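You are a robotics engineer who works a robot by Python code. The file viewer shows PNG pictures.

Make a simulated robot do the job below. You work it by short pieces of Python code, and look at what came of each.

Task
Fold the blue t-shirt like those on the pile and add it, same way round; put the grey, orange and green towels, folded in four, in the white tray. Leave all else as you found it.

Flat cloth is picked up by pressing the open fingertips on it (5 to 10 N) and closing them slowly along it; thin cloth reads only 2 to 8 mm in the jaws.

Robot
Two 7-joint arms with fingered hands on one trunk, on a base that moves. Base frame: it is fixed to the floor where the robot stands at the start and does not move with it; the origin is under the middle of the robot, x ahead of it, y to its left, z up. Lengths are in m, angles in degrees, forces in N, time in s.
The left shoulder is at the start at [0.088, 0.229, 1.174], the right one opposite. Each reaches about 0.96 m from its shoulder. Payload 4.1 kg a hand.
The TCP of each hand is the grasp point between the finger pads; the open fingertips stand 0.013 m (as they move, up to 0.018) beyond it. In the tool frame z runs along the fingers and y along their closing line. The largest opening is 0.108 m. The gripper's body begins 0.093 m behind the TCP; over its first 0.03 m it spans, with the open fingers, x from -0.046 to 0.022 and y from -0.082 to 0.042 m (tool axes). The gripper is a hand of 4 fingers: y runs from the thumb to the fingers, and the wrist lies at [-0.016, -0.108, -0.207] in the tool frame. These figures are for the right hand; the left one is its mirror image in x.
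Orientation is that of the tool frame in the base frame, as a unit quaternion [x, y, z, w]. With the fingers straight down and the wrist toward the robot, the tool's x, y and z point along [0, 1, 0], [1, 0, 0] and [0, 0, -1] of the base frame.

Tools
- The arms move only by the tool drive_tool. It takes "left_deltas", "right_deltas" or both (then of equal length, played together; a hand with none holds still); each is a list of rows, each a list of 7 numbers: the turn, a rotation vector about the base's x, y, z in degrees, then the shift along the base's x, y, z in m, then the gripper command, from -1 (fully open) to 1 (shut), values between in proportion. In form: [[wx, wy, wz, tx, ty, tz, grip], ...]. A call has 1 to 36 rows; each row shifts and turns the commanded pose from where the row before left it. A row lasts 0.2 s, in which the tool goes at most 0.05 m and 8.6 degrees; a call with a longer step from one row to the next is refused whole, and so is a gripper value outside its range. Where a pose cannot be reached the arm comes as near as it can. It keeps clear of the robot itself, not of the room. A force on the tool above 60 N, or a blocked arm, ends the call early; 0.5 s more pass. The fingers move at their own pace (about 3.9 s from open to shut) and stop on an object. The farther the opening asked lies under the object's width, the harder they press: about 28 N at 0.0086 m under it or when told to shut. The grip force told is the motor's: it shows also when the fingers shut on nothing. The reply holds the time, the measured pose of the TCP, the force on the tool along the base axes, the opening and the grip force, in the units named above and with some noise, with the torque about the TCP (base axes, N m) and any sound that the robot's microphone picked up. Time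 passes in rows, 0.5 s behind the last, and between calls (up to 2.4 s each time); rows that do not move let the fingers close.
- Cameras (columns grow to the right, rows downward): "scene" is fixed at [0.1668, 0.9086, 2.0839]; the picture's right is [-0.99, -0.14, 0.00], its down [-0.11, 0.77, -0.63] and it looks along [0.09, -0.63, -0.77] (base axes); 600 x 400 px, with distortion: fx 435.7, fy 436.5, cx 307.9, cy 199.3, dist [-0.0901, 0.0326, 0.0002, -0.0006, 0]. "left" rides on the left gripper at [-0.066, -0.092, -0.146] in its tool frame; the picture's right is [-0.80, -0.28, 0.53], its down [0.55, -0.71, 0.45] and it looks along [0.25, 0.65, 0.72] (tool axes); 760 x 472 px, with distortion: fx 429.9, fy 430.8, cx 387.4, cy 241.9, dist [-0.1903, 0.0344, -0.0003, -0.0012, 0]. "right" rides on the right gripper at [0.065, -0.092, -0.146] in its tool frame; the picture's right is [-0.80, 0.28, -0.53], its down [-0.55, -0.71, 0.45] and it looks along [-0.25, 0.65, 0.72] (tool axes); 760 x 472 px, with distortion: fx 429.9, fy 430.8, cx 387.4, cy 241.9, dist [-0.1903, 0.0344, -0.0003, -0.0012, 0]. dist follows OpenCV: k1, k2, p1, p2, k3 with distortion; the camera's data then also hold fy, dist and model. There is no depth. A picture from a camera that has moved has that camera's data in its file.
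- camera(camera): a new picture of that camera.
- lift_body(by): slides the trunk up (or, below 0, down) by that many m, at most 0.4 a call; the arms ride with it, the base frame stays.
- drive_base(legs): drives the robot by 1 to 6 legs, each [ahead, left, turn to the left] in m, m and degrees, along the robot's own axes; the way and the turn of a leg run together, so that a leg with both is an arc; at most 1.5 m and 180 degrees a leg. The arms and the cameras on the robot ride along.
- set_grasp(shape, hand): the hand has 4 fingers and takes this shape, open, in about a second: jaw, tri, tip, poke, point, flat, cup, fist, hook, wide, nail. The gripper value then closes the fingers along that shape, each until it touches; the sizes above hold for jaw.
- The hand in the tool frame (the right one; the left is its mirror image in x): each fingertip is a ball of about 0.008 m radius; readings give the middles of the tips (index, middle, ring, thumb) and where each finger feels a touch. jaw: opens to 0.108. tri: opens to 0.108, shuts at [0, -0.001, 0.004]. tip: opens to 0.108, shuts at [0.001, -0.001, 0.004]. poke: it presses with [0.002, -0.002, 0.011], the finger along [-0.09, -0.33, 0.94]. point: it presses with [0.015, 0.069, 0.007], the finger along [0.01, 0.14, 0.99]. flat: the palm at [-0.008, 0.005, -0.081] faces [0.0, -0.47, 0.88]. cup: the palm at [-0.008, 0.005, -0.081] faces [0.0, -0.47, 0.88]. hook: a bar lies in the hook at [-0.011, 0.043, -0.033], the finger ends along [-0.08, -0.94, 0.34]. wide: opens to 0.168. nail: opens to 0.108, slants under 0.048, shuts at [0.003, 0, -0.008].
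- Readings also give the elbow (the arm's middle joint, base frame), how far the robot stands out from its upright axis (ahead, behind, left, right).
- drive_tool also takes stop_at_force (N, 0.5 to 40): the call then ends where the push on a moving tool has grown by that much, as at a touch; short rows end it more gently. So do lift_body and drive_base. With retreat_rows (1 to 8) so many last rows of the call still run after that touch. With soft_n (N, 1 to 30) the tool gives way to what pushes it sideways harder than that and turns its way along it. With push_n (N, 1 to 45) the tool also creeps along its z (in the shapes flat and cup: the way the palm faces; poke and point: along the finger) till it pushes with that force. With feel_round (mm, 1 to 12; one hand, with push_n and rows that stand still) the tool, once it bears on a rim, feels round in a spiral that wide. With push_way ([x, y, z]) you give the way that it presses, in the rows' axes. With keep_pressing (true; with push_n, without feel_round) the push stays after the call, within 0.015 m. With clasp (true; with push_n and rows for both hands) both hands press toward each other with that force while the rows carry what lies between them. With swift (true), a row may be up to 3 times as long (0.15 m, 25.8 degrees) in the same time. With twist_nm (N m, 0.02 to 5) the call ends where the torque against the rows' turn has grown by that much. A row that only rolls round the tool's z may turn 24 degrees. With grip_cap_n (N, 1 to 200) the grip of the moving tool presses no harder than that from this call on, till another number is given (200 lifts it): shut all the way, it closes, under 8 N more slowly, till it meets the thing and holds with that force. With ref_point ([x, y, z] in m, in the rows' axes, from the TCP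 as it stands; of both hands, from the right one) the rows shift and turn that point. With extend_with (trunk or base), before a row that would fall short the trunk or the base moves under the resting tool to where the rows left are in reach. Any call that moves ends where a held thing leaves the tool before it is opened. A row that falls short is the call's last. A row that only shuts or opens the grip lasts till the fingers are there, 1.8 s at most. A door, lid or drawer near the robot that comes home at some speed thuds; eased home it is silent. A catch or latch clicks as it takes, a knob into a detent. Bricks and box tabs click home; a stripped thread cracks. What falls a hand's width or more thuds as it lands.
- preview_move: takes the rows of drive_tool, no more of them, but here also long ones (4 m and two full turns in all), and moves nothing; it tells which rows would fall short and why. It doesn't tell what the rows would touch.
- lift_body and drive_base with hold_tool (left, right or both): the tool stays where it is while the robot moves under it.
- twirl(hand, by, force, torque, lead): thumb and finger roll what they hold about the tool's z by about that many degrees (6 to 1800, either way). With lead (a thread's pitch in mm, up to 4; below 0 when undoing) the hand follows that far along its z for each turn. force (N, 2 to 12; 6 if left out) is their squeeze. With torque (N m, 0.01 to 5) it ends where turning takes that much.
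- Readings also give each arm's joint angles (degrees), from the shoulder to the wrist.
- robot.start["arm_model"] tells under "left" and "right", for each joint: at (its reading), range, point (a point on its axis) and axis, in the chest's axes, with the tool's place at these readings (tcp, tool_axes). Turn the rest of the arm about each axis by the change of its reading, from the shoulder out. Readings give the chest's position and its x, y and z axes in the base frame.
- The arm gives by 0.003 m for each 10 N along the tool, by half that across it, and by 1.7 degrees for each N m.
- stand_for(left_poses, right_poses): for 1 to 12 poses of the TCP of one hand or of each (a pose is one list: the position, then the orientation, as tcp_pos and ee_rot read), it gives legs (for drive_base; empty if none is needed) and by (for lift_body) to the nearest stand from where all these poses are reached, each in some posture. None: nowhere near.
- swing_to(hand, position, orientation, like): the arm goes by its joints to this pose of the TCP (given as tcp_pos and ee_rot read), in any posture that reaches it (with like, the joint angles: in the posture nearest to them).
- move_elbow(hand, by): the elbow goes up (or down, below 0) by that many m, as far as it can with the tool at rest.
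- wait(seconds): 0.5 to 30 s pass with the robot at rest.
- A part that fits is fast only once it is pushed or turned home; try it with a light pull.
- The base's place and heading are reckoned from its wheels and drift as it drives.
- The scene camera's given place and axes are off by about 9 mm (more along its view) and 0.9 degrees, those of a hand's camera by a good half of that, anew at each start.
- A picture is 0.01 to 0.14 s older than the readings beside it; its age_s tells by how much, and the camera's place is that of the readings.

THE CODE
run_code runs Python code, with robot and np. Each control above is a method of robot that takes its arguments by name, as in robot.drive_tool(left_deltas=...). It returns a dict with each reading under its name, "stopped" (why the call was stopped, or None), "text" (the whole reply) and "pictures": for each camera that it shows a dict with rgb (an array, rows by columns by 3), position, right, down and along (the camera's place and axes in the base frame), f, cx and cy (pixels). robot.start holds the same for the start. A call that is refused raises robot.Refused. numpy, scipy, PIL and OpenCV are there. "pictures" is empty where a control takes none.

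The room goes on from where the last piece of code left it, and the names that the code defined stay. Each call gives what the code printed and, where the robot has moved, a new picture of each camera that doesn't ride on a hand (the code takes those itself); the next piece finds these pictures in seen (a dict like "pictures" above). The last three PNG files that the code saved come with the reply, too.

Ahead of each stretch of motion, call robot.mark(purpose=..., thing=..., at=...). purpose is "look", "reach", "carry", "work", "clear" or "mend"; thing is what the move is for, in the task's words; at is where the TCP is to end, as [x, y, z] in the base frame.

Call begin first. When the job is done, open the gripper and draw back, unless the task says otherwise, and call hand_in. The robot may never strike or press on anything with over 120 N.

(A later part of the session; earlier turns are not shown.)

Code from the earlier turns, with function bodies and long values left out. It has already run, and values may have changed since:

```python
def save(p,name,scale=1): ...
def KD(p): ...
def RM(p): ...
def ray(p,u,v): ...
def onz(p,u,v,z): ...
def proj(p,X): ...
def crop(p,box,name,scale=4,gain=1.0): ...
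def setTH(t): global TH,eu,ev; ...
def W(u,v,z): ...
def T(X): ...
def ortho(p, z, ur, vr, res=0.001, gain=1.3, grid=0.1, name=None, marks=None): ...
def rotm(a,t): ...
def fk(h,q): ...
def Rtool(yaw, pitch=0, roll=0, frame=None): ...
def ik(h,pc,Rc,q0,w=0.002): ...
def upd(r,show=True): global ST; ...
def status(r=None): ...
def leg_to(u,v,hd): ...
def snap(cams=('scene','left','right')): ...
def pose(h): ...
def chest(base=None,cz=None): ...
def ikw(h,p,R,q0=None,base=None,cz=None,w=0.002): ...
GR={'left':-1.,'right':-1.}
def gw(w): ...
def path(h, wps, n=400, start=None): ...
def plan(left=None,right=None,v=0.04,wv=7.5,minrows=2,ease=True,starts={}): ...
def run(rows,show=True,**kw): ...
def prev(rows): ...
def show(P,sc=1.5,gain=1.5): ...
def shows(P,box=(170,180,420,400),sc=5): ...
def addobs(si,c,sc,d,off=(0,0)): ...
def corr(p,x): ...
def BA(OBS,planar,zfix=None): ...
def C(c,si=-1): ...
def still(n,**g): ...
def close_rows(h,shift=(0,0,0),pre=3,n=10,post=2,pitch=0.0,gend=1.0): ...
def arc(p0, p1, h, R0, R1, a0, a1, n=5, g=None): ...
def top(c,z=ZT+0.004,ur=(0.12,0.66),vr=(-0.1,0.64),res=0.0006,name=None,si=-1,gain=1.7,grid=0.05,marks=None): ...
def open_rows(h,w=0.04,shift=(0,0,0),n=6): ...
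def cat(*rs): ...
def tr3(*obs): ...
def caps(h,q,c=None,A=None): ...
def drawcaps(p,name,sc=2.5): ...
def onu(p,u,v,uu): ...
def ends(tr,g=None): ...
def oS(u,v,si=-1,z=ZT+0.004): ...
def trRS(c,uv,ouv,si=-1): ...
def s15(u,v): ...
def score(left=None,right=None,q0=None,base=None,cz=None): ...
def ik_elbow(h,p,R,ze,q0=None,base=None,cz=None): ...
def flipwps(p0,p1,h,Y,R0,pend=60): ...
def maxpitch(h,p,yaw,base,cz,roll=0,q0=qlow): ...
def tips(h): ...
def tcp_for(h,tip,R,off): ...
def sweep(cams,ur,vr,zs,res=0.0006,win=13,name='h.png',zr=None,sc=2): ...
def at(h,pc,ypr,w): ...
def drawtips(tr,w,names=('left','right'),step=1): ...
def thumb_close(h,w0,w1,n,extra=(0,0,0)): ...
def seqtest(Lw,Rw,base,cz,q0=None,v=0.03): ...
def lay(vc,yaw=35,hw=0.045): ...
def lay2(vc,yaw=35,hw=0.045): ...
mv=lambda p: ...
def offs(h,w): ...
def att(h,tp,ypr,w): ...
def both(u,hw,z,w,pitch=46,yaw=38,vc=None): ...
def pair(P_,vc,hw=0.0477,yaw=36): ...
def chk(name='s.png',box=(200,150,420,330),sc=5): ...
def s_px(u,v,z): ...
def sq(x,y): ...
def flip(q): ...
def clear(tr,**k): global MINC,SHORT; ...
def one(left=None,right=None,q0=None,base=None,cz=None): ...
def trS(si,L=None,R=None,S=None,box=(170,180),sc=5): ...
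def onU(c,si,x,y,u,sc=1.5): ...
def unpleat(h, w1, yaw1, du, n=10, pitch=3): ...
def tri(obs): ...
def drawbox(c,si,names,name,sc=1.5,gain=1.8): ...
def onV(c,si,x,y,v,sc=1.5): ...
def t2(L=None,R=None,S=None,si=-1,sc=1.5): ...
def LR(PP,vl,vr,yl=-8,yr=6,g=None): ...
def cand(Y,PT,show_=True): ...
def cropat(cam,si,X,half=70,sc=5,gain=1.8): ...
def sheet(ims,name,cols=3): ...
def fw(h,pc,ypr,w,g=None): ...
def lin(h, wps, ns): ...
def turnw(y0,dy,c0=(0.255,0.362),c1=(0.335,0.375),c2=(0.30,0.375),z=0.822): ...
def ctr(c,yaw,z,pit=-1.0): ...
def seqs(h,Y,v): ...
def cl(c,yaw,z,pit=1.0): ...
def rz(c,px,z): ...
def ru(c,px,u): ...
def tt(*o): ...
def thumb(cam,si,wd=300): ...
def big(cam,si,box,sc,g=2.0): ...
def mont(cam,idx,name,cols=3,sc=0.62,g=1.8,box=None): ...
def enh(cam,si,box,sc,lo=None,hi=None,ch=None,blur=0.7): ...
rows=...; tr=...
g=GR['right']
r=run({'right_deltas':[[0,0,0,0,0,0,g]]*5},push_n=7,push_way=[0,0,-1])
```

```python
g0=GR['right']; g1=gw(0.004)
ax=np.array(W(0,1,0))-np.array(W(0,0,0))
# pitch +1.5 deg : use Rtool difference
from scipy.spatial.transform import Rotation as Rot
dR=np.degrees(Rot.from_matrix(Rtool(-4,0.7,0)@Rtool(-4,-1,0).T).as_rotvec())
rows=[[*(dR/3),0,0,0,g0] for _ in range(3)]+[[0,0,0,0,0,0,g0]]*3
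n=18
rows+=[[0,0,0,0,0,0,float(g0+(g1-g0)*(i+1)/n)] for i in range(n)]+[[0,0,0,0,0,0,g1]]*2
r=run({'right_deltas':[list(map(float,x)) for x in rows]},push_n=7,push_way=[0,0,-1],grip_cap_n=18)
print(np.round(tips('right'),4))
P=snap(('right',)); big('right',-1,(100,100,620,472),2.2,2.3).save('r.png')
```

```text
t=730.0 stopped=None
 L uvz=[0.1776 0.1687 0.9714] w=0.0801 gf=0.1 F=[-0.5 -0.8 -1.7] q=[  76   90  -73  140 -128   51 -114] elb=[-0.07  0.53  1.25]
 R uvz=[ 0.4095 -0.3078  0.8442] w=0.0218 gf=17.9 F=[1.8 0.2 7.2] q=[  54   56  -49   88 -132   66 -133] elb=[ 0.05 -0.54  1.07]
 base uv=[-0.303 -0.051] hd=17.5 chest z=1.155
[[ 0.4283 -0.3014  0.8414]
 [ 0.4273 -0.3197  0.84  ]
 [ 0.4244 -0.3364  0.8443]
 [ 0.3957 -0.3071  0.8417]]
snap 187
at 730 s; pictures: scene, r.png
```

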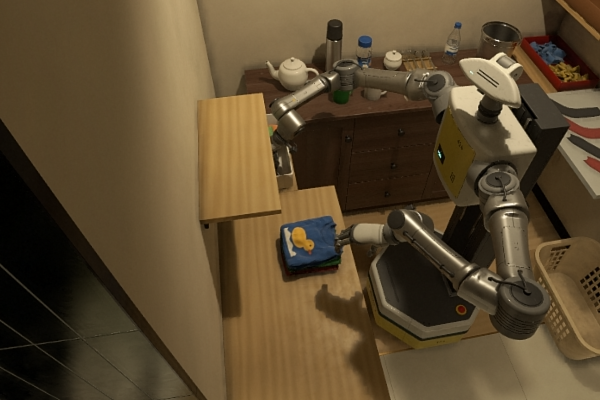

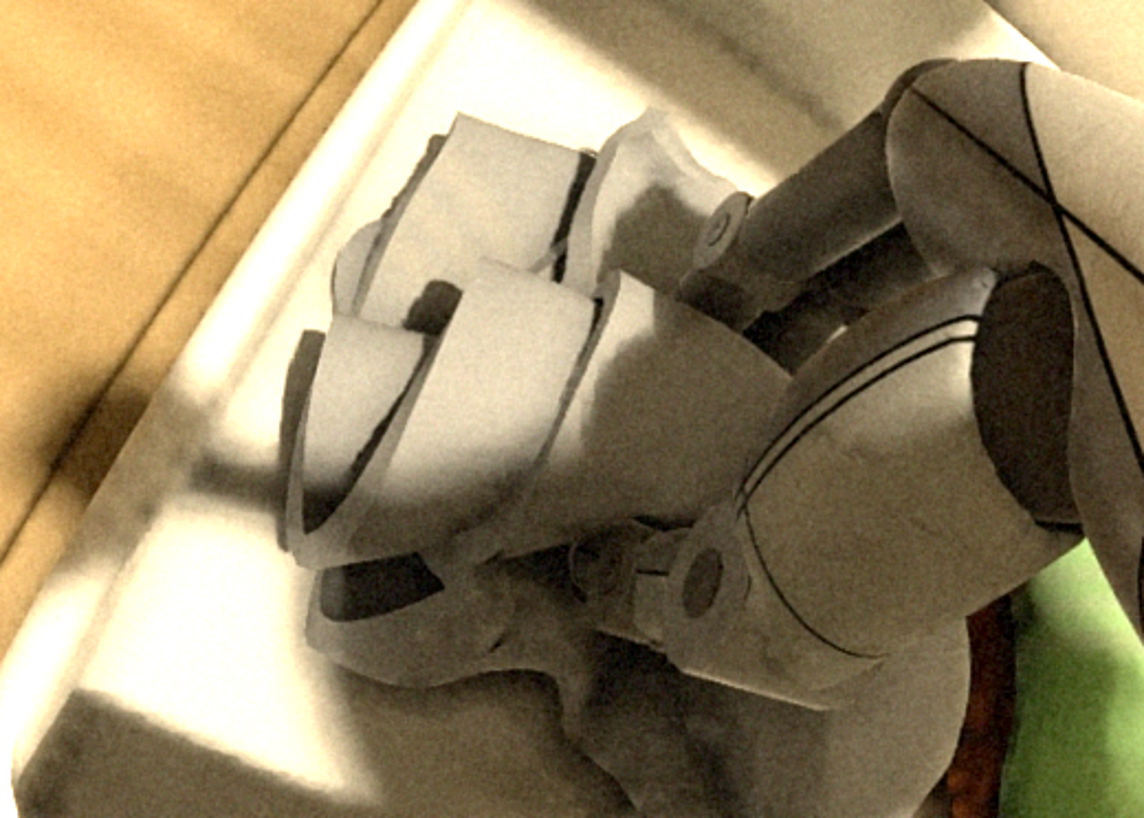

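```python
robot.mark(purpose="mend",thing="grey towel",at=list(map(float,W(0.485,-0.312,0.945))))
g=GR['right']
rows,tr=plan(right=[((0.42,-0.309,0.885),Rtool(-4,12,0),g),((0.45,-0.311,0.925),Rtool(-4,24,0),g)],v=0.014)
clear(tr); r=prev(rows)
if MINC>0.01 and 'every row' in r['text']:
    run(rows)
    P=snap(); big('right',-1,(60,60,620,472),2.1,2.3).save('r.png')
    big('left',-1,(430,0,760,200),3.3,2.0).save('l.png')
```

```text
n 10 short {} {('right', 'shelf'): ((0.037), 'wrist', 0), ('right', 'trayL'): ((0.053), 'fing', 2), ('right', 'trayF'): ((0.054), 'palm', 0)} {'right': array([  53.,   58.,  -45.,   99., -152.,   60., -121.])}
9 rows; every row is in reach
right fingertips at the last pose, as now bent (base frame): [[0.538, -0.149, 0.924], [0.543, -0.166, 0.925], [0.545, -0.183, 0.928], [0.511, -0.164, 0.913]]
t=732.5 stopped=None
 L uvz=[0.178  0.1683 0.9713] w=0.0801 gf=0.0 F=[-0.6 -1.1 -2. ] q=[  76   90  -73  140 -128   51 -114] elb=[-0.07  0.53  1.25]
 R uvz=[ 0.4492 -0.3115  0.9211] w=0.0185 gf=18.1 F=[ 0.4  0.5 -2.6] q=[  53   59  -46   99 -152   60 -120] elb=[ 0.04 -0.56  1.08]
 base uv=[-0.303 -0.051] hd=17.5 chest z=1.155
snap 188
at 733 s; pictures: scene, r.png, l.png
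```

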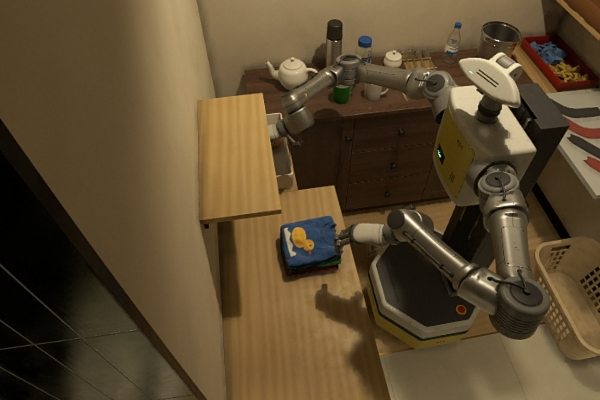

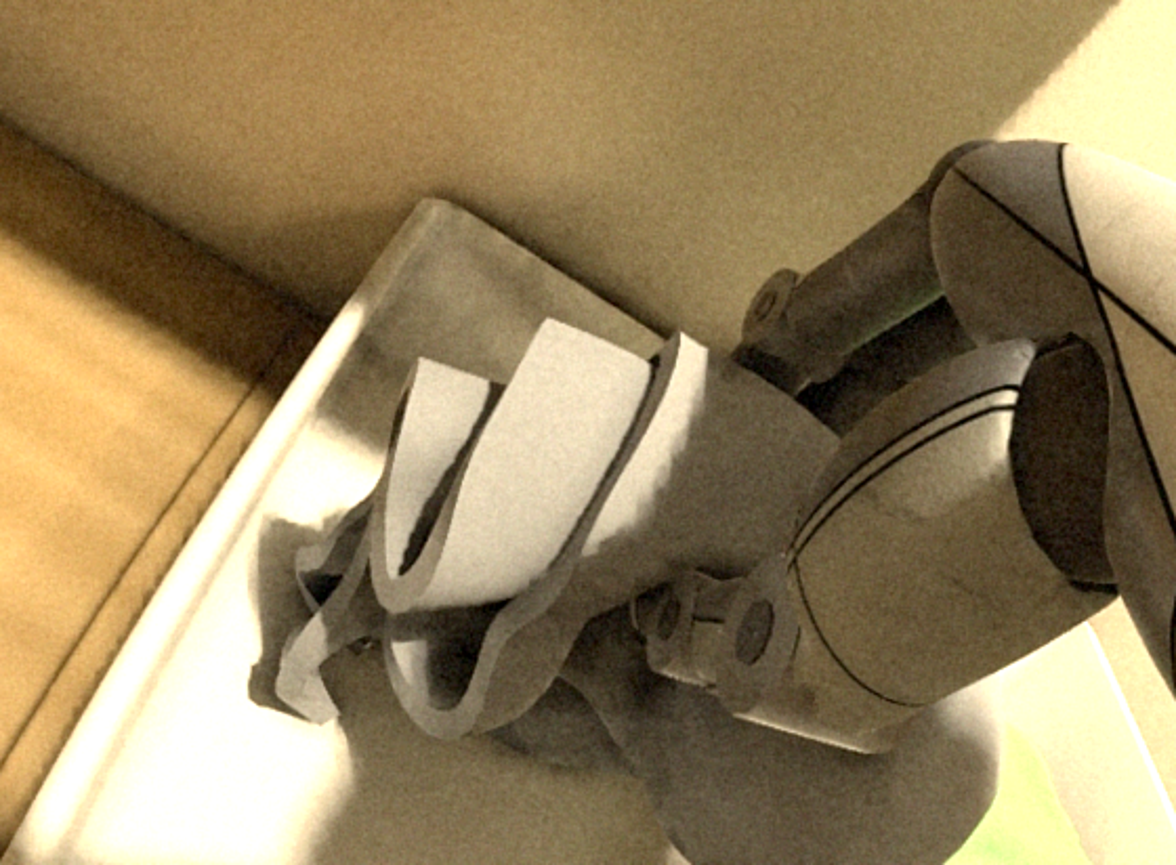

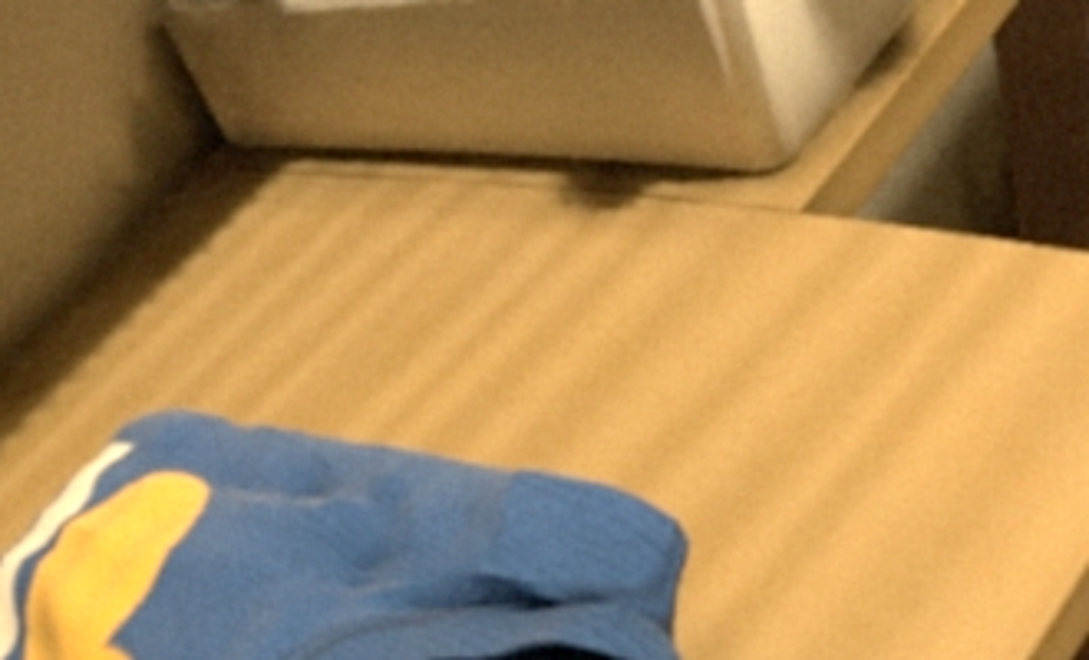

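```python
big('right',-1,(160,260,400,450),5.5,3.0).save('a.png')
c=C('right',-1)
for px in [(60+280/2.1,60+700/2.1),(60+325/2.1,60+720/2.1),(60+298/2.1,60+555/2.1)]:
    print(np.round(rz(c,px,0.825),3),np.round(rz(c,px,0.85),3))
```

```text
[ 0.444 -0.258  0.825] [ 0.427 -0.255  0.85 ]
[ 0.445 -0.27   0.825] [ 0.427 -0.266  0.85 ]
[ 0.488 -0.247  0.825] [ 0.465 -0.245  0.85 ]
at 733 s; pictures: a.png
```

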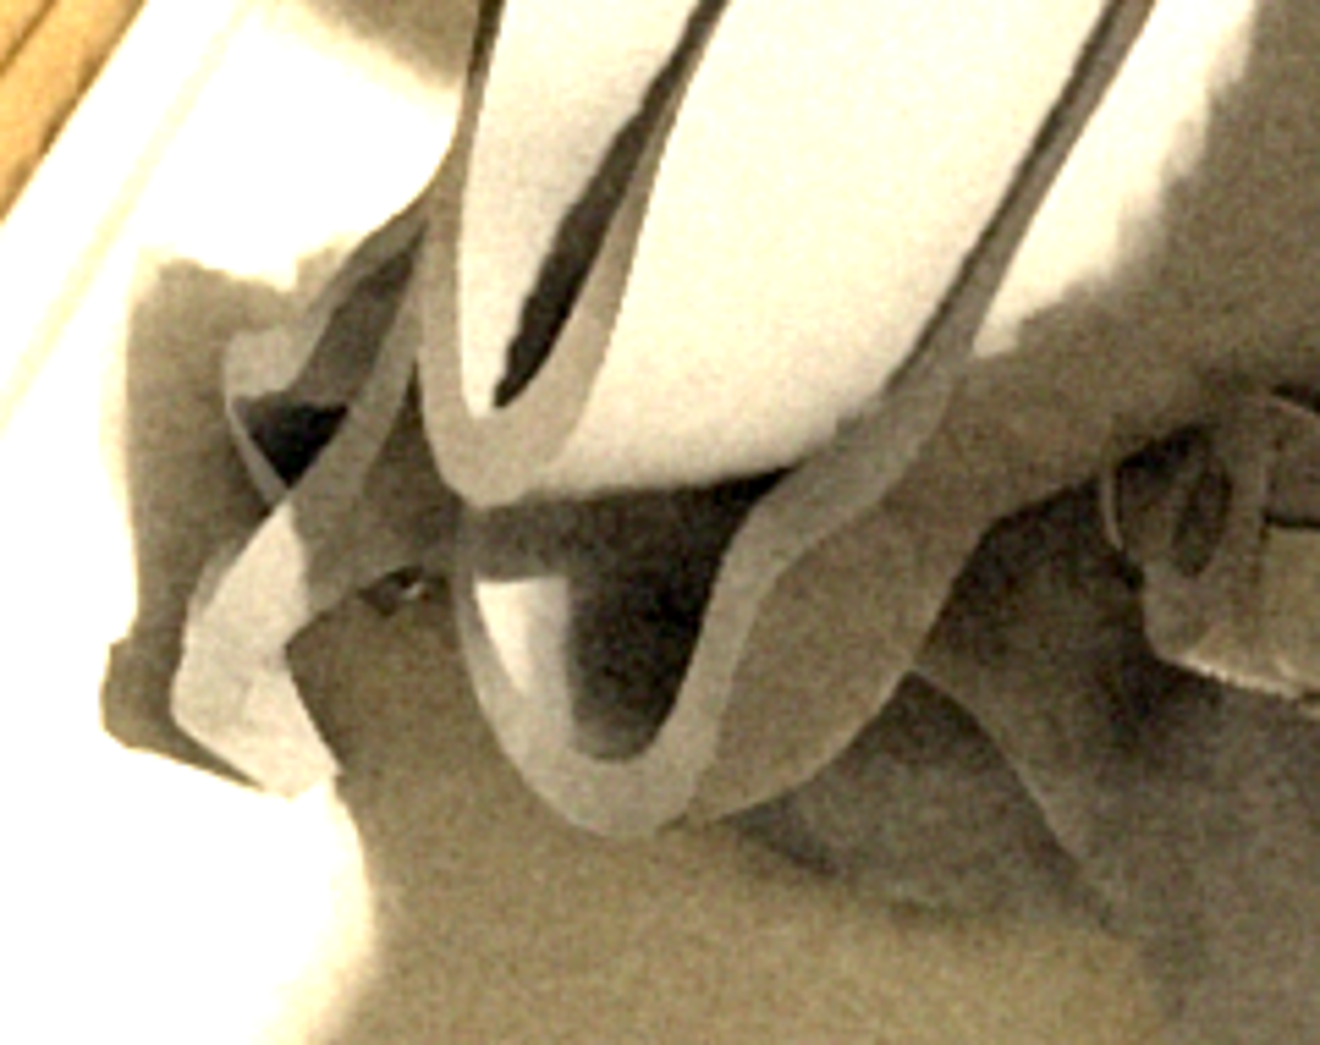

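```python
g=GR['right']
rows,tr=plan(right=[((0.465,-0.313,0.955),Rtool(-4,31,0),g),((0.505,-0.315,0.962),Rtool(-4,36,0),g)],v=0.014)
clear(tr); r=prev(rows)
if MINC>0.012 and 'every row' in r['text']:
    run(rows)
    P=snap(); big('right',-1,(60,60,620,472),2.1,2.3).save('r.png')
    big('right',-1,(120,260,400,472),4.5,3.0).save('a.png')
```

```text
n 9 short {} {('right', 'shelf'): ((0.033), 'wrist', 8)} {'right': array([  64.,   60.,  -60.,   95., -163.,   52., -105.])}
8 rows; every row is in reach
right fingertips at the last pose, as now bent (base frame): [[0.591, -0.135, 0.968], [0.596, -0.153, 0.969], [0.597, -0.17, 0.972], [0.568, -0.148, 0.954]]
t=737.4 stopped=None
 L uvz=[0.1778 0.1687 0.9711] w=0.0801 gf=0.1 F=[-0.5  0.  -1.6] q=[  76   90  -72  140 -128   51 -114] elb=[-0.07  0.53  1.25]
 R uvz=[ 0.5049 -0.3142  0.9618] w=0.0184 gf=18.3 F=[0.1 1.6 0.1] q=[  64   61  -59   96 -164   53 -105] elb=[ 0.06 -0.55  1.13]
 base uv=[-0.303 -0.051] hd=17.5 chest z=1.155
snap 189
at 738 s; pictures: scene, r.png, a.png
```

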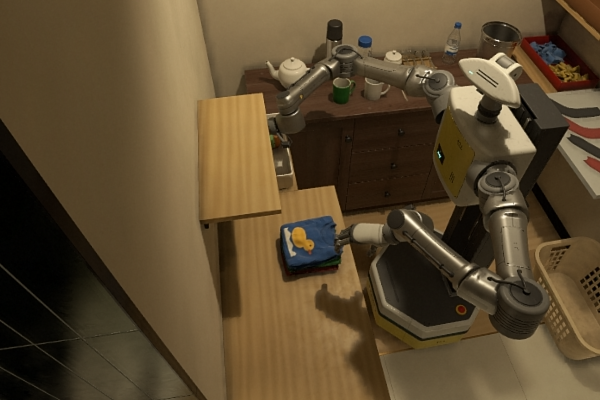

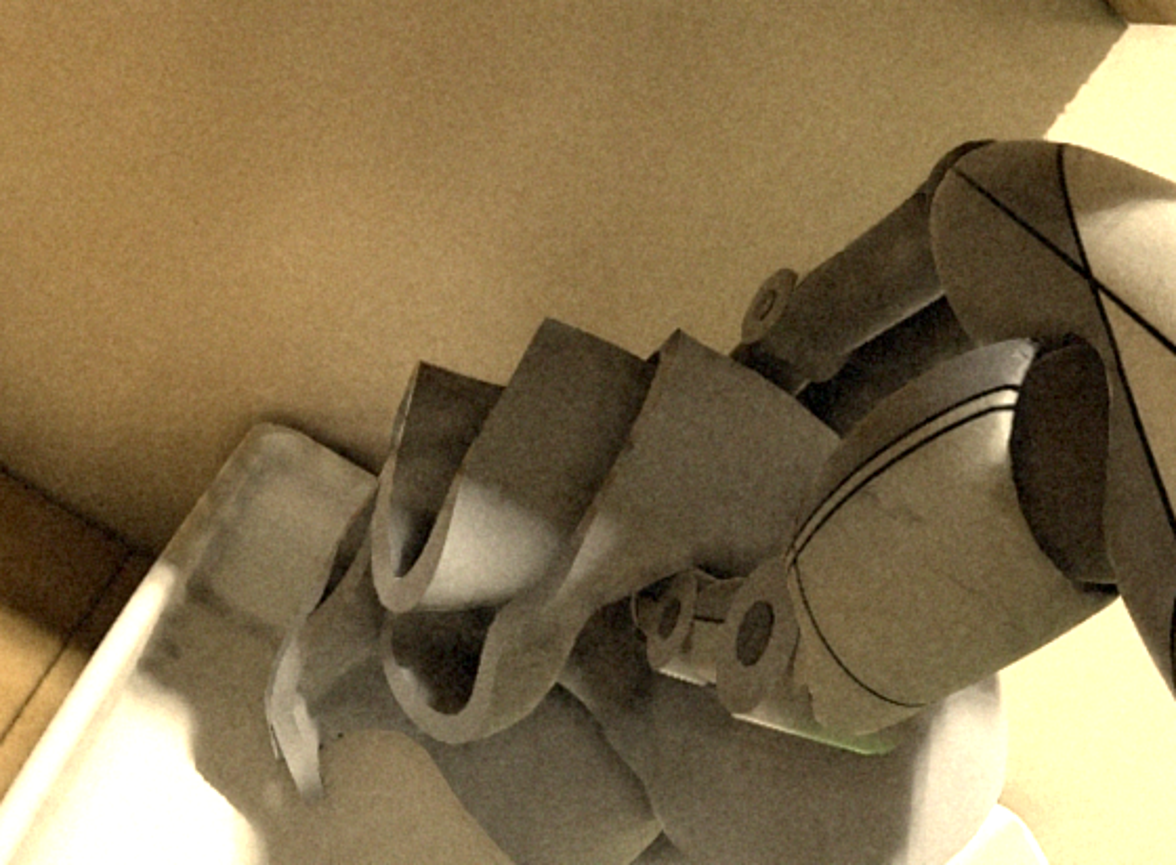

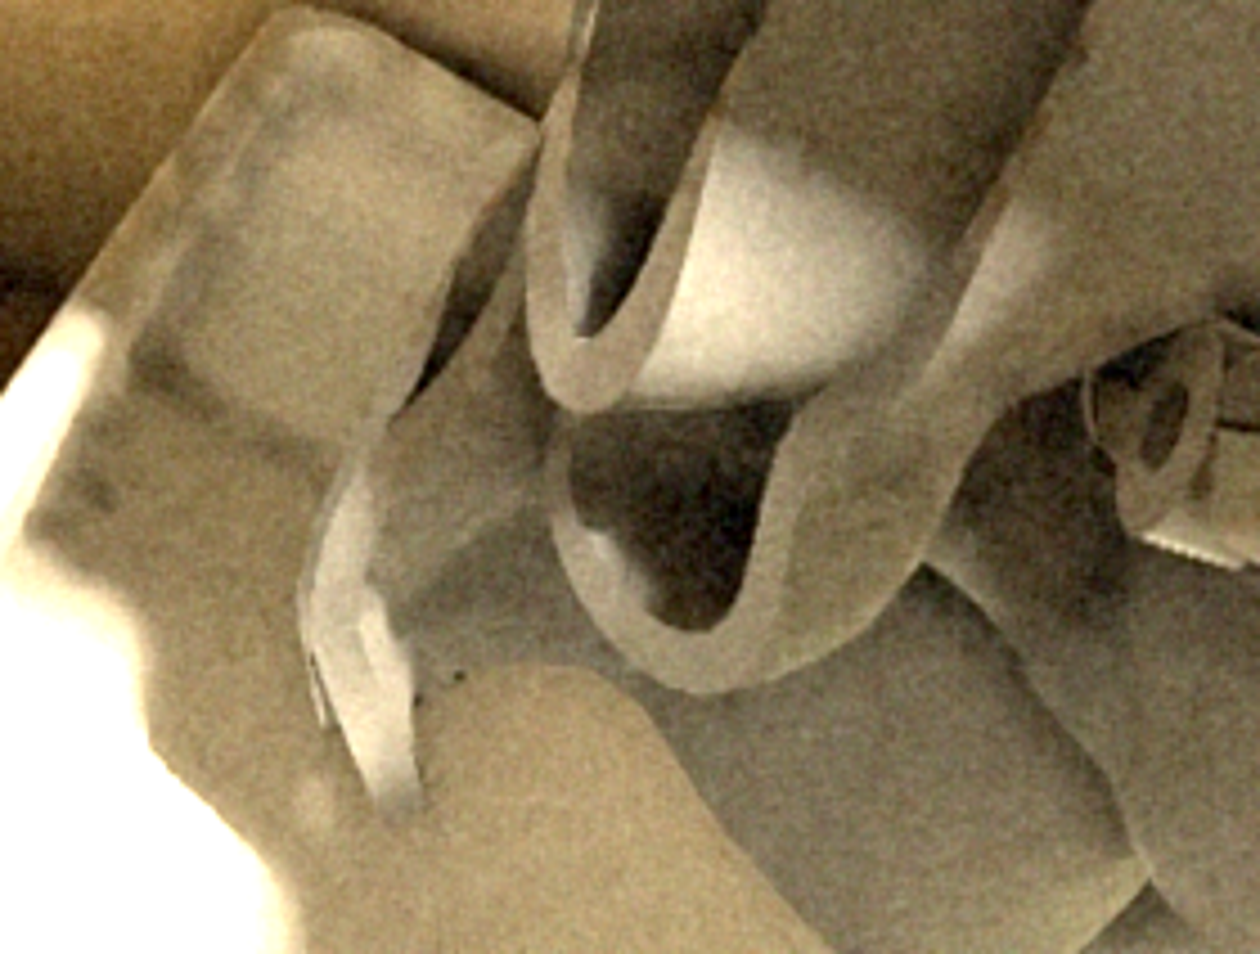

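```python
c=C('right',-1)
print(np.round(T(np.array(c['position'])),3))
for nm,px in [('tip',(120+400/4.5,260+810/4.5)),('bend',(120+305/4.5,260+630/4.5)),('hem mid',(120+570/4.5,260+665/4.5)),('hem r',(120+830/4.5,260+950/4.5)),('shadow1',(120+150/4.5,260+745/4.5)),('shadow2',(120+290/4.5,260+900/4.5))]:
    print(nm,[list(np.round(rz(c,px,z),3)) for z in (0.82,0.835,0.85,0.88)])
top('right',z=0.822,ur=(0.40,0.62),vr=(-0.42,-0.20),res=0.0003,name='b.png',si=-1,gain=2.4,grid=0.02)
```

```text
[ 0.349 -0.239  1.025]
tip [[np.float64(0.54), np.float64(-0.291), np.float64(0.82)], [np.float64(0.526), np.float64(-0.287), np.float64(0.835)], [np.float64(0.513), np.float64(-0.283), np.float64(0.85)], [np.float64(0.485), np.float64(-0.276), np.float64(0.88)]]
bend [[np.float64(0.563), np.float64(-0.27), np.float64(0.82)], [np.float64(0.547), np.float64(-0.268), np.float64(0.835)], [np.float64(0.532), np.float64(-0.266), np.float64(0.85)], [np.float64(0.501), np.float64(-0.261), np.float64(0.88)]]
hem mid [[np.float64(0.581), np.float64(-0.31), np.float64(0.82)], [np.float64(0.564), np.float64(-0.305), np.float64(0.835)], [np.float64(0.547), np.float64(-0.3), np.float64(0.85)], [np.float64(0.514), np.float64(-0.289), np.float64(0.88)]]
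hem r [[np.float64(0.549), np.float64(-0.358), np.float64(0.82)], [np.float64(0.534), np.float64(-0.349), np.float64(0.835)], [np.float64(0.52), np.float64(-0.341), np.float64(0.85)], [np.float64(0.49), np.float64(-0.323), np.float64(0.88)]]
shadow1 [[np.float64(0.532), np.float64(-0.257), np.float64(0.82)], [np.float64(0.518), np.float64(-0.256), np.float64(0.835)], [np.float64(0.505), np.float64(-0.255), np.float64(0.85)], [np.float64(0.478), np.float64(-0.252), np.float64(0.88)]]
shadow2 [[np.float64(0.519), np.float64(-0.281), np.float64(0.82)], [np.float64(0.507), np.float64(-0.278), np.float64(0.835)], [np.float64(0.494), np.float64(-0.275), np.float64(0.85)], [np.float64(0.469), np.float64(-0.268), np.float64(0.88)]]
at 738 s; pictures: b.png
```

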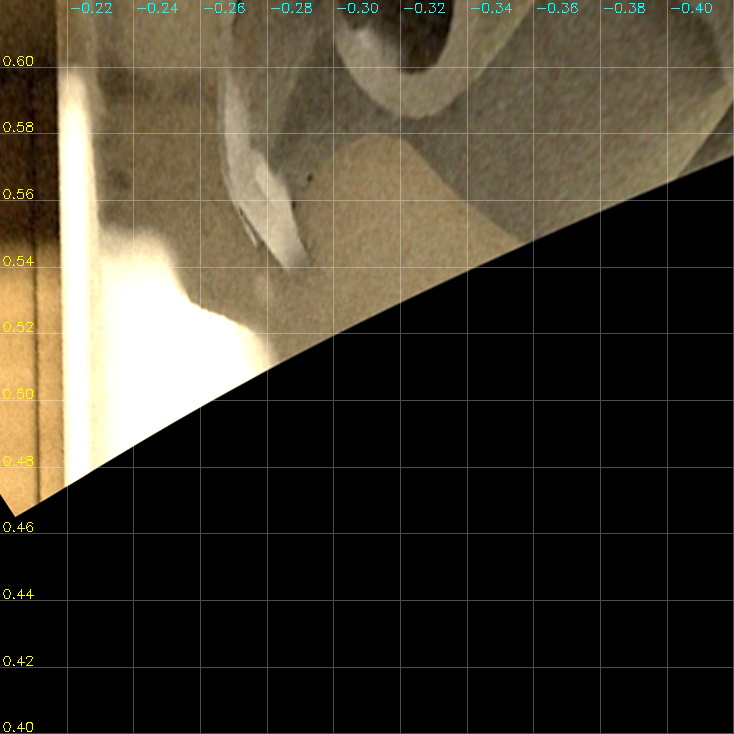

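```python
g=GR['right']
for yaw,p,ro in [(-4,40,12),(0,42,12),(0,42,16)]:
    wp=[((0.522,-0.305,0.957),Rtool(yaw,p,ro),g),((0.492,-0.312,0.934),Rtool(yaw,p,ro),g),((0.455,-0.318,0.914),Rtool(yaw,p,ro-2),g),((0.425,-0.32,0.892),Rtool(yaw-1,p-6,ro-5),g)]
    rows,tr=plan(right=wp,v=0.014)
    print(yaw,p,ro,np.round(T(np.array(W(0,0,0))+Rtool(yaw,p,ro)[:,2]),2))
    clear(tr); r=prev(rows)
```

```text
-4 40 12 [ 0.64  0.16 -0.75]
n 14 short {} {('right', 'shelf'): ((0.031), 'wrist', 2), ('right', 'wall'): ((0.055), 'fing', 3), ('right', 'trayF'): ((0.047), 'palm', 13), ('right', 'brk2b'): ((0.058), 'fing', 2), ('right', 'side'): ((0.046), 'elbow', 13)} {'right': array([  23.,   37.,   -7.,  105., -163.,   52., -148.])}
13 rows; every row is in reach
right fingertips at the last pose, as now bent (base frame): [[0.517, -0.164, 0.899], [0.522, -0.182, 0.898], [0.524, -0.2, 0.899], [0.494, -0.178, 0.885]]
0 42 12 [ 0.65  0.21 -0.73]
n 14 short {} {('right', 'shelf'): ((0.032), 'wrist', 2), ('right', 'wall'): ((0.055), 'fing', 3), ('right', 'trayF'): ((0.044), 'palm', 13), ('right', 'brk2b'): ((0.059), 'fing', 2), ('right', 'side'): ((0.057), 'elbow', 13), ('right', 'mugs'): ((0.054), 'elbow', 13)} {'right': array([  28.,   52.,  -22.,  105., -163.,   44., -131.])}
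13 rows; every row is in reach
right fingertips at the last pose, as now bent (base frame): [[0.516, -0.163, 0.899], [0.523, -0.181, 0.899], [0.526, -0.198, 0.9], [0.494, -0.178, 0.885]]
0 42 16 [ 0.64  0.28 -0.71]
n 14 short {} {('right', 'shelf'): ((0.033), 'wrist', 2), ('right', 'wall'): ((0.055), 'fing', 3), ('right', 'trayF'): ((0.042), 'palm', 13), ('right', 'mugs'): ((0.055), 'elbow', 13)} {'right': array([  32.,   58.,  -30.,  104., -162.,   38., -121.])}
13 rows; every row is in reach
right fingertips at the last pose, as now bent (base frame): [[0.515, -0.163, 0.9], [0.523, -0.181, 0.899], [0.527, -0.198, 0.898], [0.494, -0.179, 0.885]]
at 740 s; pictures: scene
```

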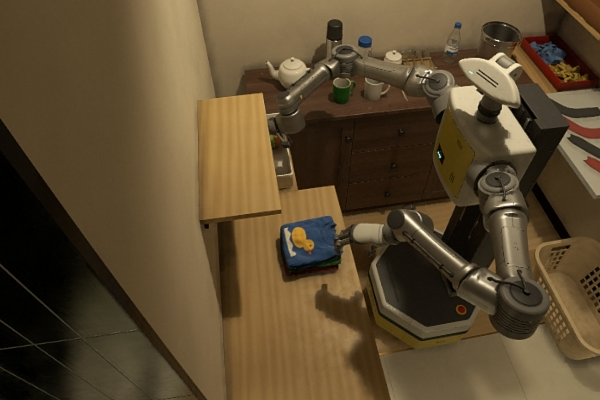

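```python
g=GR['right']
yaw,p,ro=1,37,16
wp=[((0.52,-0.306,0.958),Rtool(yaw,p,ro),g),((0.495,-0.313,0.936),Rtool(yaw,p,ro),g),((0.465,-0.319,0.918),Rtool(yaw,p,ro-1),g)]
rows,tr=plan(right=wp,v=0.013)
clear(tr); r=prev(rows)
if MINC>0.015 and 'every row' in r['text']:
    robot.mark(purpose="mend",thing="grey towel",at=list(map(float,W(0.465,-0.319,0.918))))
    run(rows)
    P=snap(); big('right',-1,(60,60,620,472),2.1,2.3).save('r.png')
    big('right',-1,(140,200,420,440),4.3,3.0).save('a.png')
```

```text
n 11 short {} {('right', 'shelf'): ((0.016), 'wrist', 3), ('right', 'wall'): ((0.054), 'fing', 3)} {'right': array([  50.,   66.,  -52.,   96., -163.,   27., -102.])}
10 rows; every row is in reach
right fingertips at the last pose, as now bent (base frame): [[0.552, -0.149, 0.927], [0.561, -0.166, 0.924], [0.566, -0.183, 0.923], [0.532, -0.165, 0.911]]
t=742.7 stopped=None
 L uvz=[0.1783 0.1679 0.9713] w=0.0801 gf=0.0 F=[ 0.1 -0.5 -2. ] q=[  76   90  -73  140 -128   51 -113] elb=[-0.07  0.53  1.25]
 R uvz=[ 0.4657 -0.3198  0.9176] w=0.0184 gf=18.0 F=[1.4 0.9 0.8] q=[  43   63  -42   95 -158   27 -114] elb=[-0.01 -0.59  1.06]
 base uv=[-0.303 -0.051] hd=17.5 chest z=1.156
snap 190
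at 743 s; pictures: scene, r.png, a.png
```

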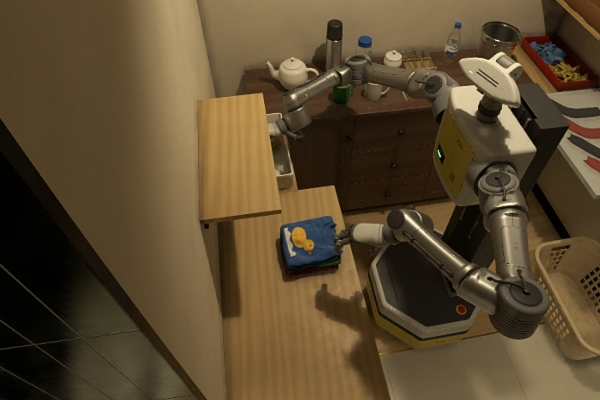

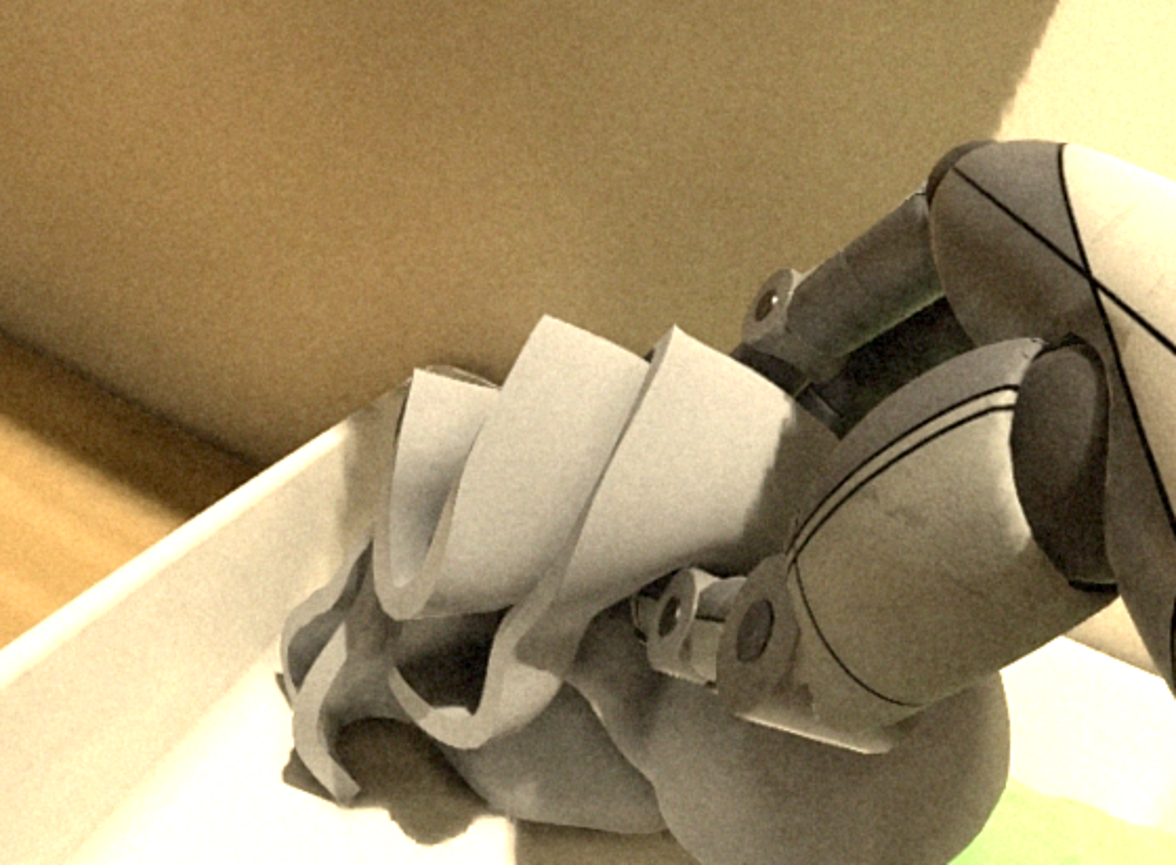

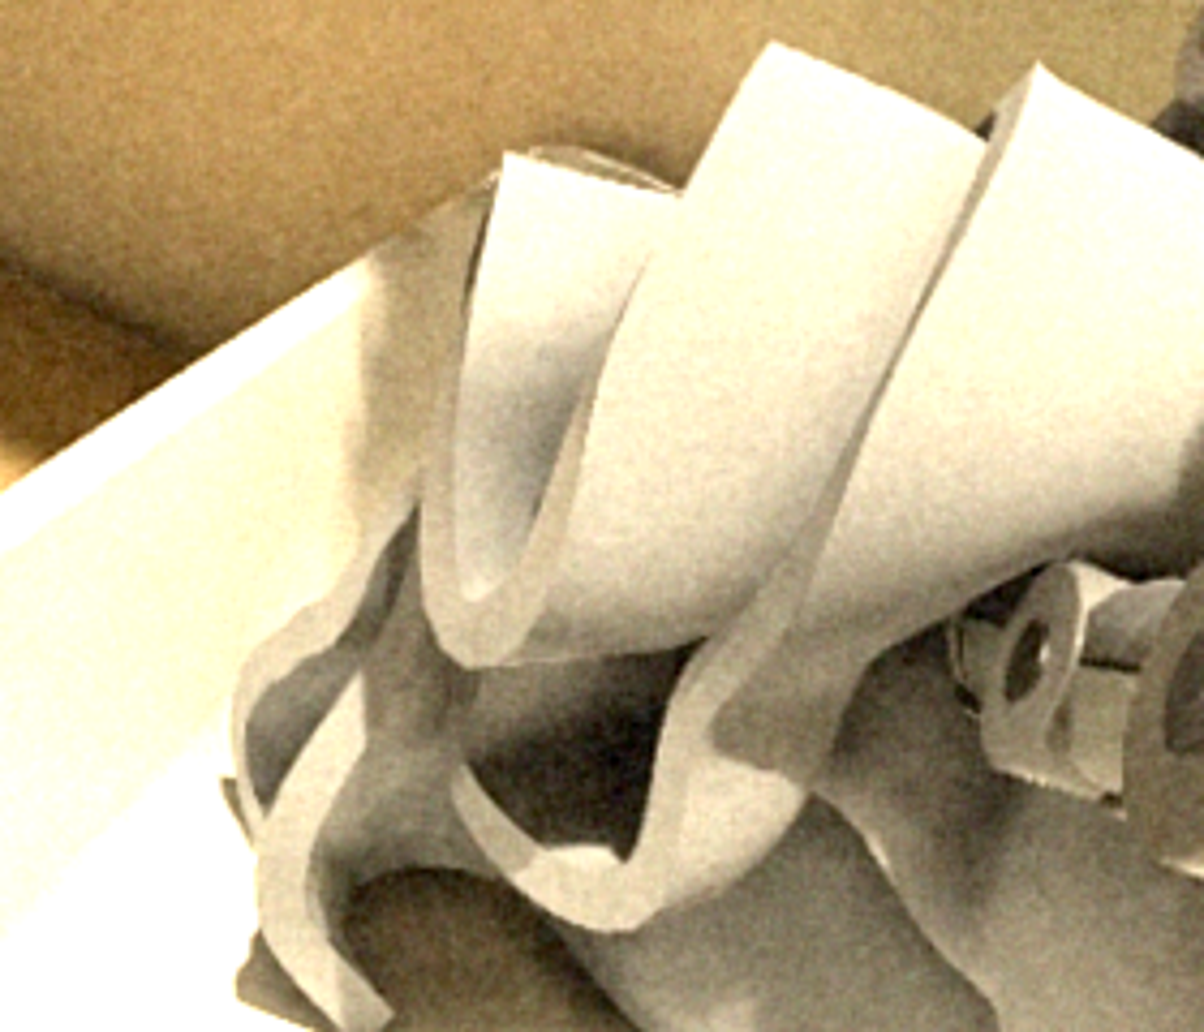

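```python
c=C('right',-1)
print(np.round(T(np.array(c['position'])),3))
f=lambda x,y:(60+x/2.1,60+y/2.1)
for nm,px in [('L4 tip',f(345,800)),('L3 bend',f(285,650)),('arch',f(380,720)),('hem1',f(500,815)),('hem2',f(660,830)),('lobe',f(990,760)),('spineL',f(465,745)),('innerL',f(400,615))]:
    print(nm,[tuple(float(x) for x in np.round(rz(c,px,z),3)) for z in (0.823,0.85,0.88,0.91)])
big('right',-1,(150,300,560,472),3.2,2.4).save('a.png')
```

```text
[ 0.295 -0.296  0.987]
L4 tip [(0.462, -0.271, 0.823), (0.435, -0.275, 0.85), (0.404, -0.28, 0.88), (0.374, -0.284, 0.91)]
L3 bend [(0.504, -0.234, 0.823), (0.469, -0.244, 0.85), (0.431, -0.256, 0.88), (0.393, -0.267, 0.91)]
arch [(0.495, -0.267, 0.823), (0.462, -0.272, 0.85), (0.425, -0.277, 0.88), (0.389, -0.283, 0.91)]
hem1 [(0.48, -0.306, 0.823), (0.45, -0.305, 0.85), (0.416, -0.303, 0.88), (0.382, -0.301, 0.91)]
hem2 [(0.5, -0.349, 0.823), (0.466, -0.34, 0.85), (0.429, -0.331, 0.88), (0.391, -0.321, 0.91)]
lobe [(0.616, -0.489, 0.823), (0.563, -0.457, 0.85), (0.504, -0.422, 0.88), (0.445, -0.387, 0.91)]
spineL [(0.5, -0.291, 0.823), (0.467, -0.291, 0.85), (0.429, -0.293, 0.88), (0.391, -0.294, 0.91)]
innerL [(0.545, -0.254, 0.823), (0.504, -0.261, 0.85), (0.458, -0.268, 0.88), (0.412, -0.276, 0.91)]
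at 743 s; pictures: a.png
```

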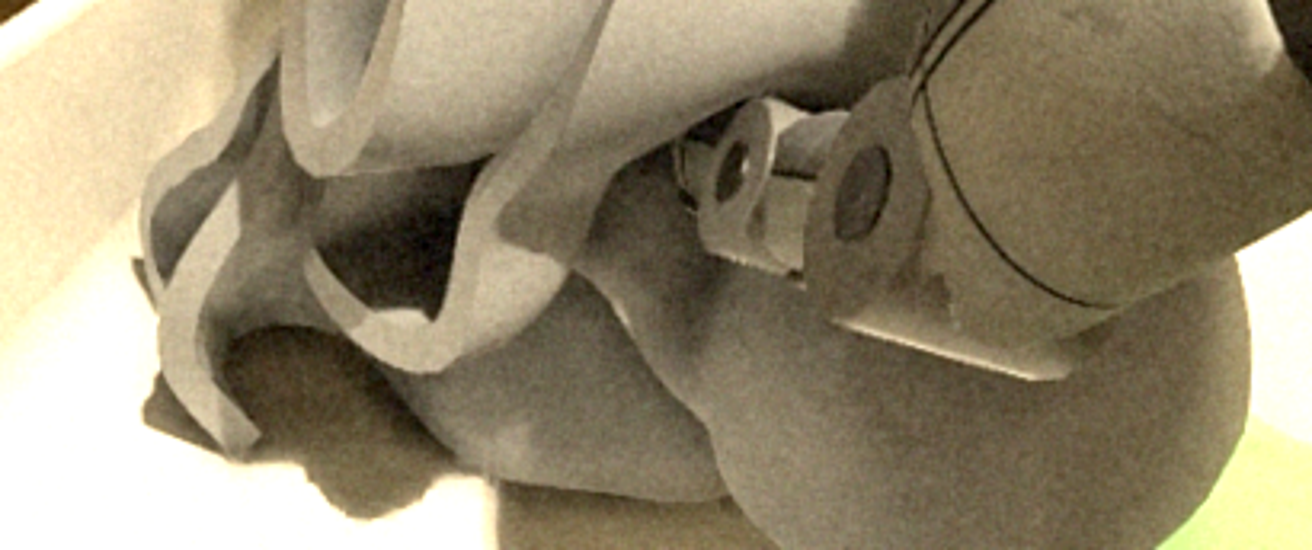

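```python
g=GR['right']
for base in [None,(-0.303,0.03,17.6)]:
 for cz in [1.155,1.10]:
  for yaw,p,ro in [(0,30,-22),(10,32,-22),(20,32,-22),(10,38,-22)]:
    wp=[((0.47,-0.315,0.955),Rtool(yaw/2,p,0),g),((0.50,-0.305,0.965),Rtool(yaw,p,ro),g),((0.46,-0.31,0.92),Rtool(yaw,p,ro+4),g)]
    rows,tr=plan(right=wp,v=0.013)
    print(base,cz,yaw,p,ro,np.round(T(np.array(W(0,0,0))+Rtool(yaw,p,ro)[:,2]),2),end=' ')
    try: clear(tr,cz=cz,base=base) if base else clear(tr,cz=cz)
    except Exception as e: print('err',e)
```

```text
None 1.155 0 30 -22 [ 0.46 -0.37 -0.8 ] n 14 short {} {('right', 'shelf'): ((0.023), 'wrist', 7), ('right', 'brk2'): ((0.034), 'palm', 7), ('right', 'brk2b'): ((0.034), 'fing', 7)} {'right': array([  77.,   58.,  -81.,  100., -163.,   70., -101.])}
None 1.155 10 32 -22 [ 0.55 -0.28 -0.79] n 14 short {'right': ((0.002), (2.2), 13)} {('right', 'shelf'): ((0.033), 'wrist', 7), ('right', 'brk2'): ((0.045), 'palm', 7), ('right', 'brk2b'): ((0.038), 'fing', 7)} {'right': array([ 115.,   36., -145.,  100., -163.,   54.,  -46.])}
None 1.155 20 32 -22 [ 0.59 -0.18 -0.79] n 14 short {} {('right', 'shelf'): ((0.033), 'wrist', 7), ('right', 'brk2'): ((0.052), 'palm', 7), ('right', 'brk2b'): ((0.041), 'fing', 7)} {'right': array([  54.,   62.,  -53.,  101., -163.,   46., -127.])}
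None 1.155 10 38 -22 [ 0.63 -0.27 -0.73] n 14 short {'right': ((0.005), (5.0), 13)} {('right', 'shelf'): ((0.047), 'palm', 6), ('right', 'brk2'): ((0.05), 'palm', 7), ('right', 'trayL'): ((0.056), 'cam', 13), ('right', 'trayF'): ((0.056), 'cam', 13), ('right', 'brk2b'): ((0.042), 'fing', 7)} {'right': array([ 114.,   33., -146.,  101., -163.,   62.,  -41.])}
None 1.1 0 30 -22 [ 0.46 -0.37 -0.8 ] n 14 short {} {('right', 'shelf'): ((0.026), 'wrist', 7), ('right', 'brk2'): ((0.034), 'palm', 7), ('right', 'brk2b'): ((0.034), 'fing', 7), ('right', 'mugs'): ((0.058), 'elbow', 0)} {'right': array([  64.,   57.,  -55.,  103., -162.,   75., -120.])}
None 1.1 10 32 -22 [ 0.55 -0.28 -0.79] n 14 short {} {('right', 'shelf'): ((0.036), 'wrist', 7), ('right', 'brk2'): ((0.045), 'palm', 7), ('right', 'brk2b'): ((0.038), 'fing', 7), ('right', 'mugs'): ((0.058), 'elbow', 0)} {'right': array([  61.,   61.,  -53.,  104., -161.,   62., -124.])}
None 1.1 20 32 -22 [ 0.59 -0.18 -0.79] n 14 short {} {('right', 'shelf'): ((0.033), 'wrist', 7), ('right', 'brk2'): ((0.052), 'palm', 7), ('right', 'brk2b'): ((0.041), 'fing', 7), ('right', 'mugs'): ((0.058), 'elbow', 0)} {'right': array([  60.,   65.,  -54.,  102., -155.,   47., -130.])}
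None 1.1 10 38 -22 [ 0.63 -0.27 -0.73] n 14 short {'right': ((0.003), (3.4), 13)} {('right', 'shelf'): ((0.048), 'wrist', 7), ('right', 'brk2'): ((0.052), 'palm', 7), ('right', 'trayL'): ((0.054), 'cam', 13), ('right', 'trayF'): ((0.054), 'cam', 13), ('right', 'brk2b'): ((0.044), 'fing', 7), ('right', 'mugs'): ((0.058), 'elbow', 0)} {'right': array([ 121.,   38., -146.,  104., -163.,   58.,  -44.])}
(-0.303, 0.03, 17.6) 1.155 0 30 -22 [ 0.46 -0.37 -0.8 ] n 14 short {} {('right', 'shelf'): ((0.026), 'wrist', 7), ('right', 'brk2'): ((0.034), 'palm', 7), ('right', 'brk2b'): ((0.034), 'fing', 7)} {'right': array([  36.,   88.,  -44.,  111., -163.,   63., -106.])}
(-0.303, 0.03, 17.6) 1.155 10 32 -22 [ 0.55 -0.28 -0.79] n 14 short {} {('right', 'shelf'): ((0.035), 'wrist', 7), ('right', 'brk2'): ((0.045), 'palm', 7), ('right', 'brk2b'): ((0.038), 'fing', 7)} {'right': array([   8.,   78.,   -8.,  109., -163.,   50., -128.])}
(-0.303, 0.03, 17.6) 1.155 20 32 -22 [ 0.59 -0.18 -0.79] n 14 short {} {('right', 'shelf'): ((0.032), 'wrist', 7), ('right', 'brk2'): ((0.052), 'palm', 7), ('right', 'brk2b'): ((0.041), 'fing', 7)} {'right': array([  12.,   89.,  -21.,  107., -163.,   34., -118.])}
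(-0.303, 0.03, 17.6) 1.155 10 38 -22 [ 0.63 -0.27 -0.73] n 14 short {} {('right', 'shelf'): ((0.054), 'palm', 7), ('right', 'brk2'): ((0.052), 'palm', 7), ('right', 'trayL'): ((0.051), 'cam', 13), ('right', 'trayF'): ((0.051), 'cam', 13), ('right', 'brk2b'): ((0.044), 'fing', 7)} {'right': array([   3.,   43.,   22.,  109., -162.,   49., -170.])}
(-0.303, 0.03, 17.6) 1.1 0 30 -22 [ 0.46 -0.37 -0.8 ] n 14 short {} {('right', 'shelf'): ((0.027), 'wrist', 7), ('right', 'brk2'): ((0.034), 'palm', 7), ('right', 'brk2b'): ((0.034), 'fing', 7)} {'right': array([  26.,   87.,  -25.,  112., -157.,   66., -118.])}
(-0.303, 0.03, 17.6) 1.1 10 32 -22 [ 0.55 -0.28 -0.79] n 14 short {} {('right', 'shelf'): ((0.035), 'wrist', 7), ('right', 'brk2'): ((0.045), 'palm', 7), ('right', 'brk2b'): ((0.038), 'fing', 7)} {'right': array([  20.,   92.,  -22.,  111., -157.,   50., -117.])}
(-0.303, 0.03, 17.6) 1.1 20 32 -22 [ 0.59 -0.18 -0.79] n 14 short {} {('right', 'shelf'): ((0.033), 'wrist', 7), ('right', 'brk2'): ((0.052), 'palm', 7), ('right', 'brk2b'): ((0.041), 'fing', 7)} {'right': array([  16.,   96.,  -23.,  108., -155.,   34., -119.])}
(-0.303, 0.03, 17.6) 1.1 10 38 -22 [ 0.63 -0.27 -0.73] n 14 short {} {('right', 'shelf'): ((0.052), 'wrist', 7), ('right', 'brk2'): ((0.052), 'palm', 7), ('right', 'trayL'): ((0.051), 'cam', 13), ('right', 'trayF'): ((0.051), 'cam', 13), ('right', 'brk2b'): ((0.044), 'fing', 7)} {'right': array([   4.,   74.,    4.,  113., -163.,   52., -134.])}
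at 743 s; pictures: none, as the robot has not moved
```

```python
robot.mark(purpose="mend",thing="grey towel",at=list(map(float,W(0.495,-0.30,0.974))))
r=robot.lift_body(by=-0.05,hold_tool="both"); upd(r)
g=GR['right']
wp=[((0.475,-0.312,0.955),Rtool(6,34,-3),g),((0.495,-0.298,0.974),Rtool(12,34,-22),g)]
rows,tr=plan(right=wp,v=0.014,wv=6)
clear(tr); r=prev(rows)
if MINC>0.015 and 'every row' in r['text']:
    run(rows)
    P=snap(); big('right',-1,(60,60,620,472),2.1,2.3).save('r.png')
```

```text
t=744.4 stopped=None
 L uvz=[0.1784 0.1678 0.9716] w=0.0801 gf=0.0 F=[-0.2  0.  -2.3] q=[  82   93  -70  139 -116   52 -120] elb=[-0.09  0.54  1.22]
 R uvz=[ 0.4656 -0.3206  0.9183] w=0.0184 gf=18.2 F=[ 0.5  1.2 -0.3] q=[  48   66  -43   97 -151   29 -116] elb=[-0.01 -0.6   1.04]
 base uv=[-0.303 -0.051] hd=17.5 chest z=1.105
n 9 short {} {('right', 'shelf'): ((0.039), 'palm', 8), ('right', 'brk2'): ((0.037), 'palm', 8), ('right', 'brk2b'): ((0.035), 'fing', 8)} {'right': array([  66.,   58.,  -52.,   98., -161.,   63., -129.])}
8 rows; every row is in reach
right fingertips at the last pose, as now bent (base frame): [[0.575, -0.118, 0.977], [0.58, -0.135, 0.984], [0.581, -0.151, 0.991], [0.554, -0.137, 0.966]]
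t=746.8 stopped=None
 L uvz=[0.1784 0.1682 0.9711] w=0.0801 gf=0.1 F=[-0.1  0.  -2.2] q=[  82   93  -70  139 -116   52 -120] elb=[-0.09  0.54  1.22]
 R uvz=[ 0.4946 -0.2968  0.9736] w=0.0182 gf=18.0 F=[ 0.4 -0.8 -1.5] q=[  66   58  -52  100 -161   63 -129] elb=[ 0.07 -0.54  1.08]
 base uv=[-0.303 -0.051] hd=17.5 chest z=1.105
snap 191
at 747 s; pictures: scene, r.png
```

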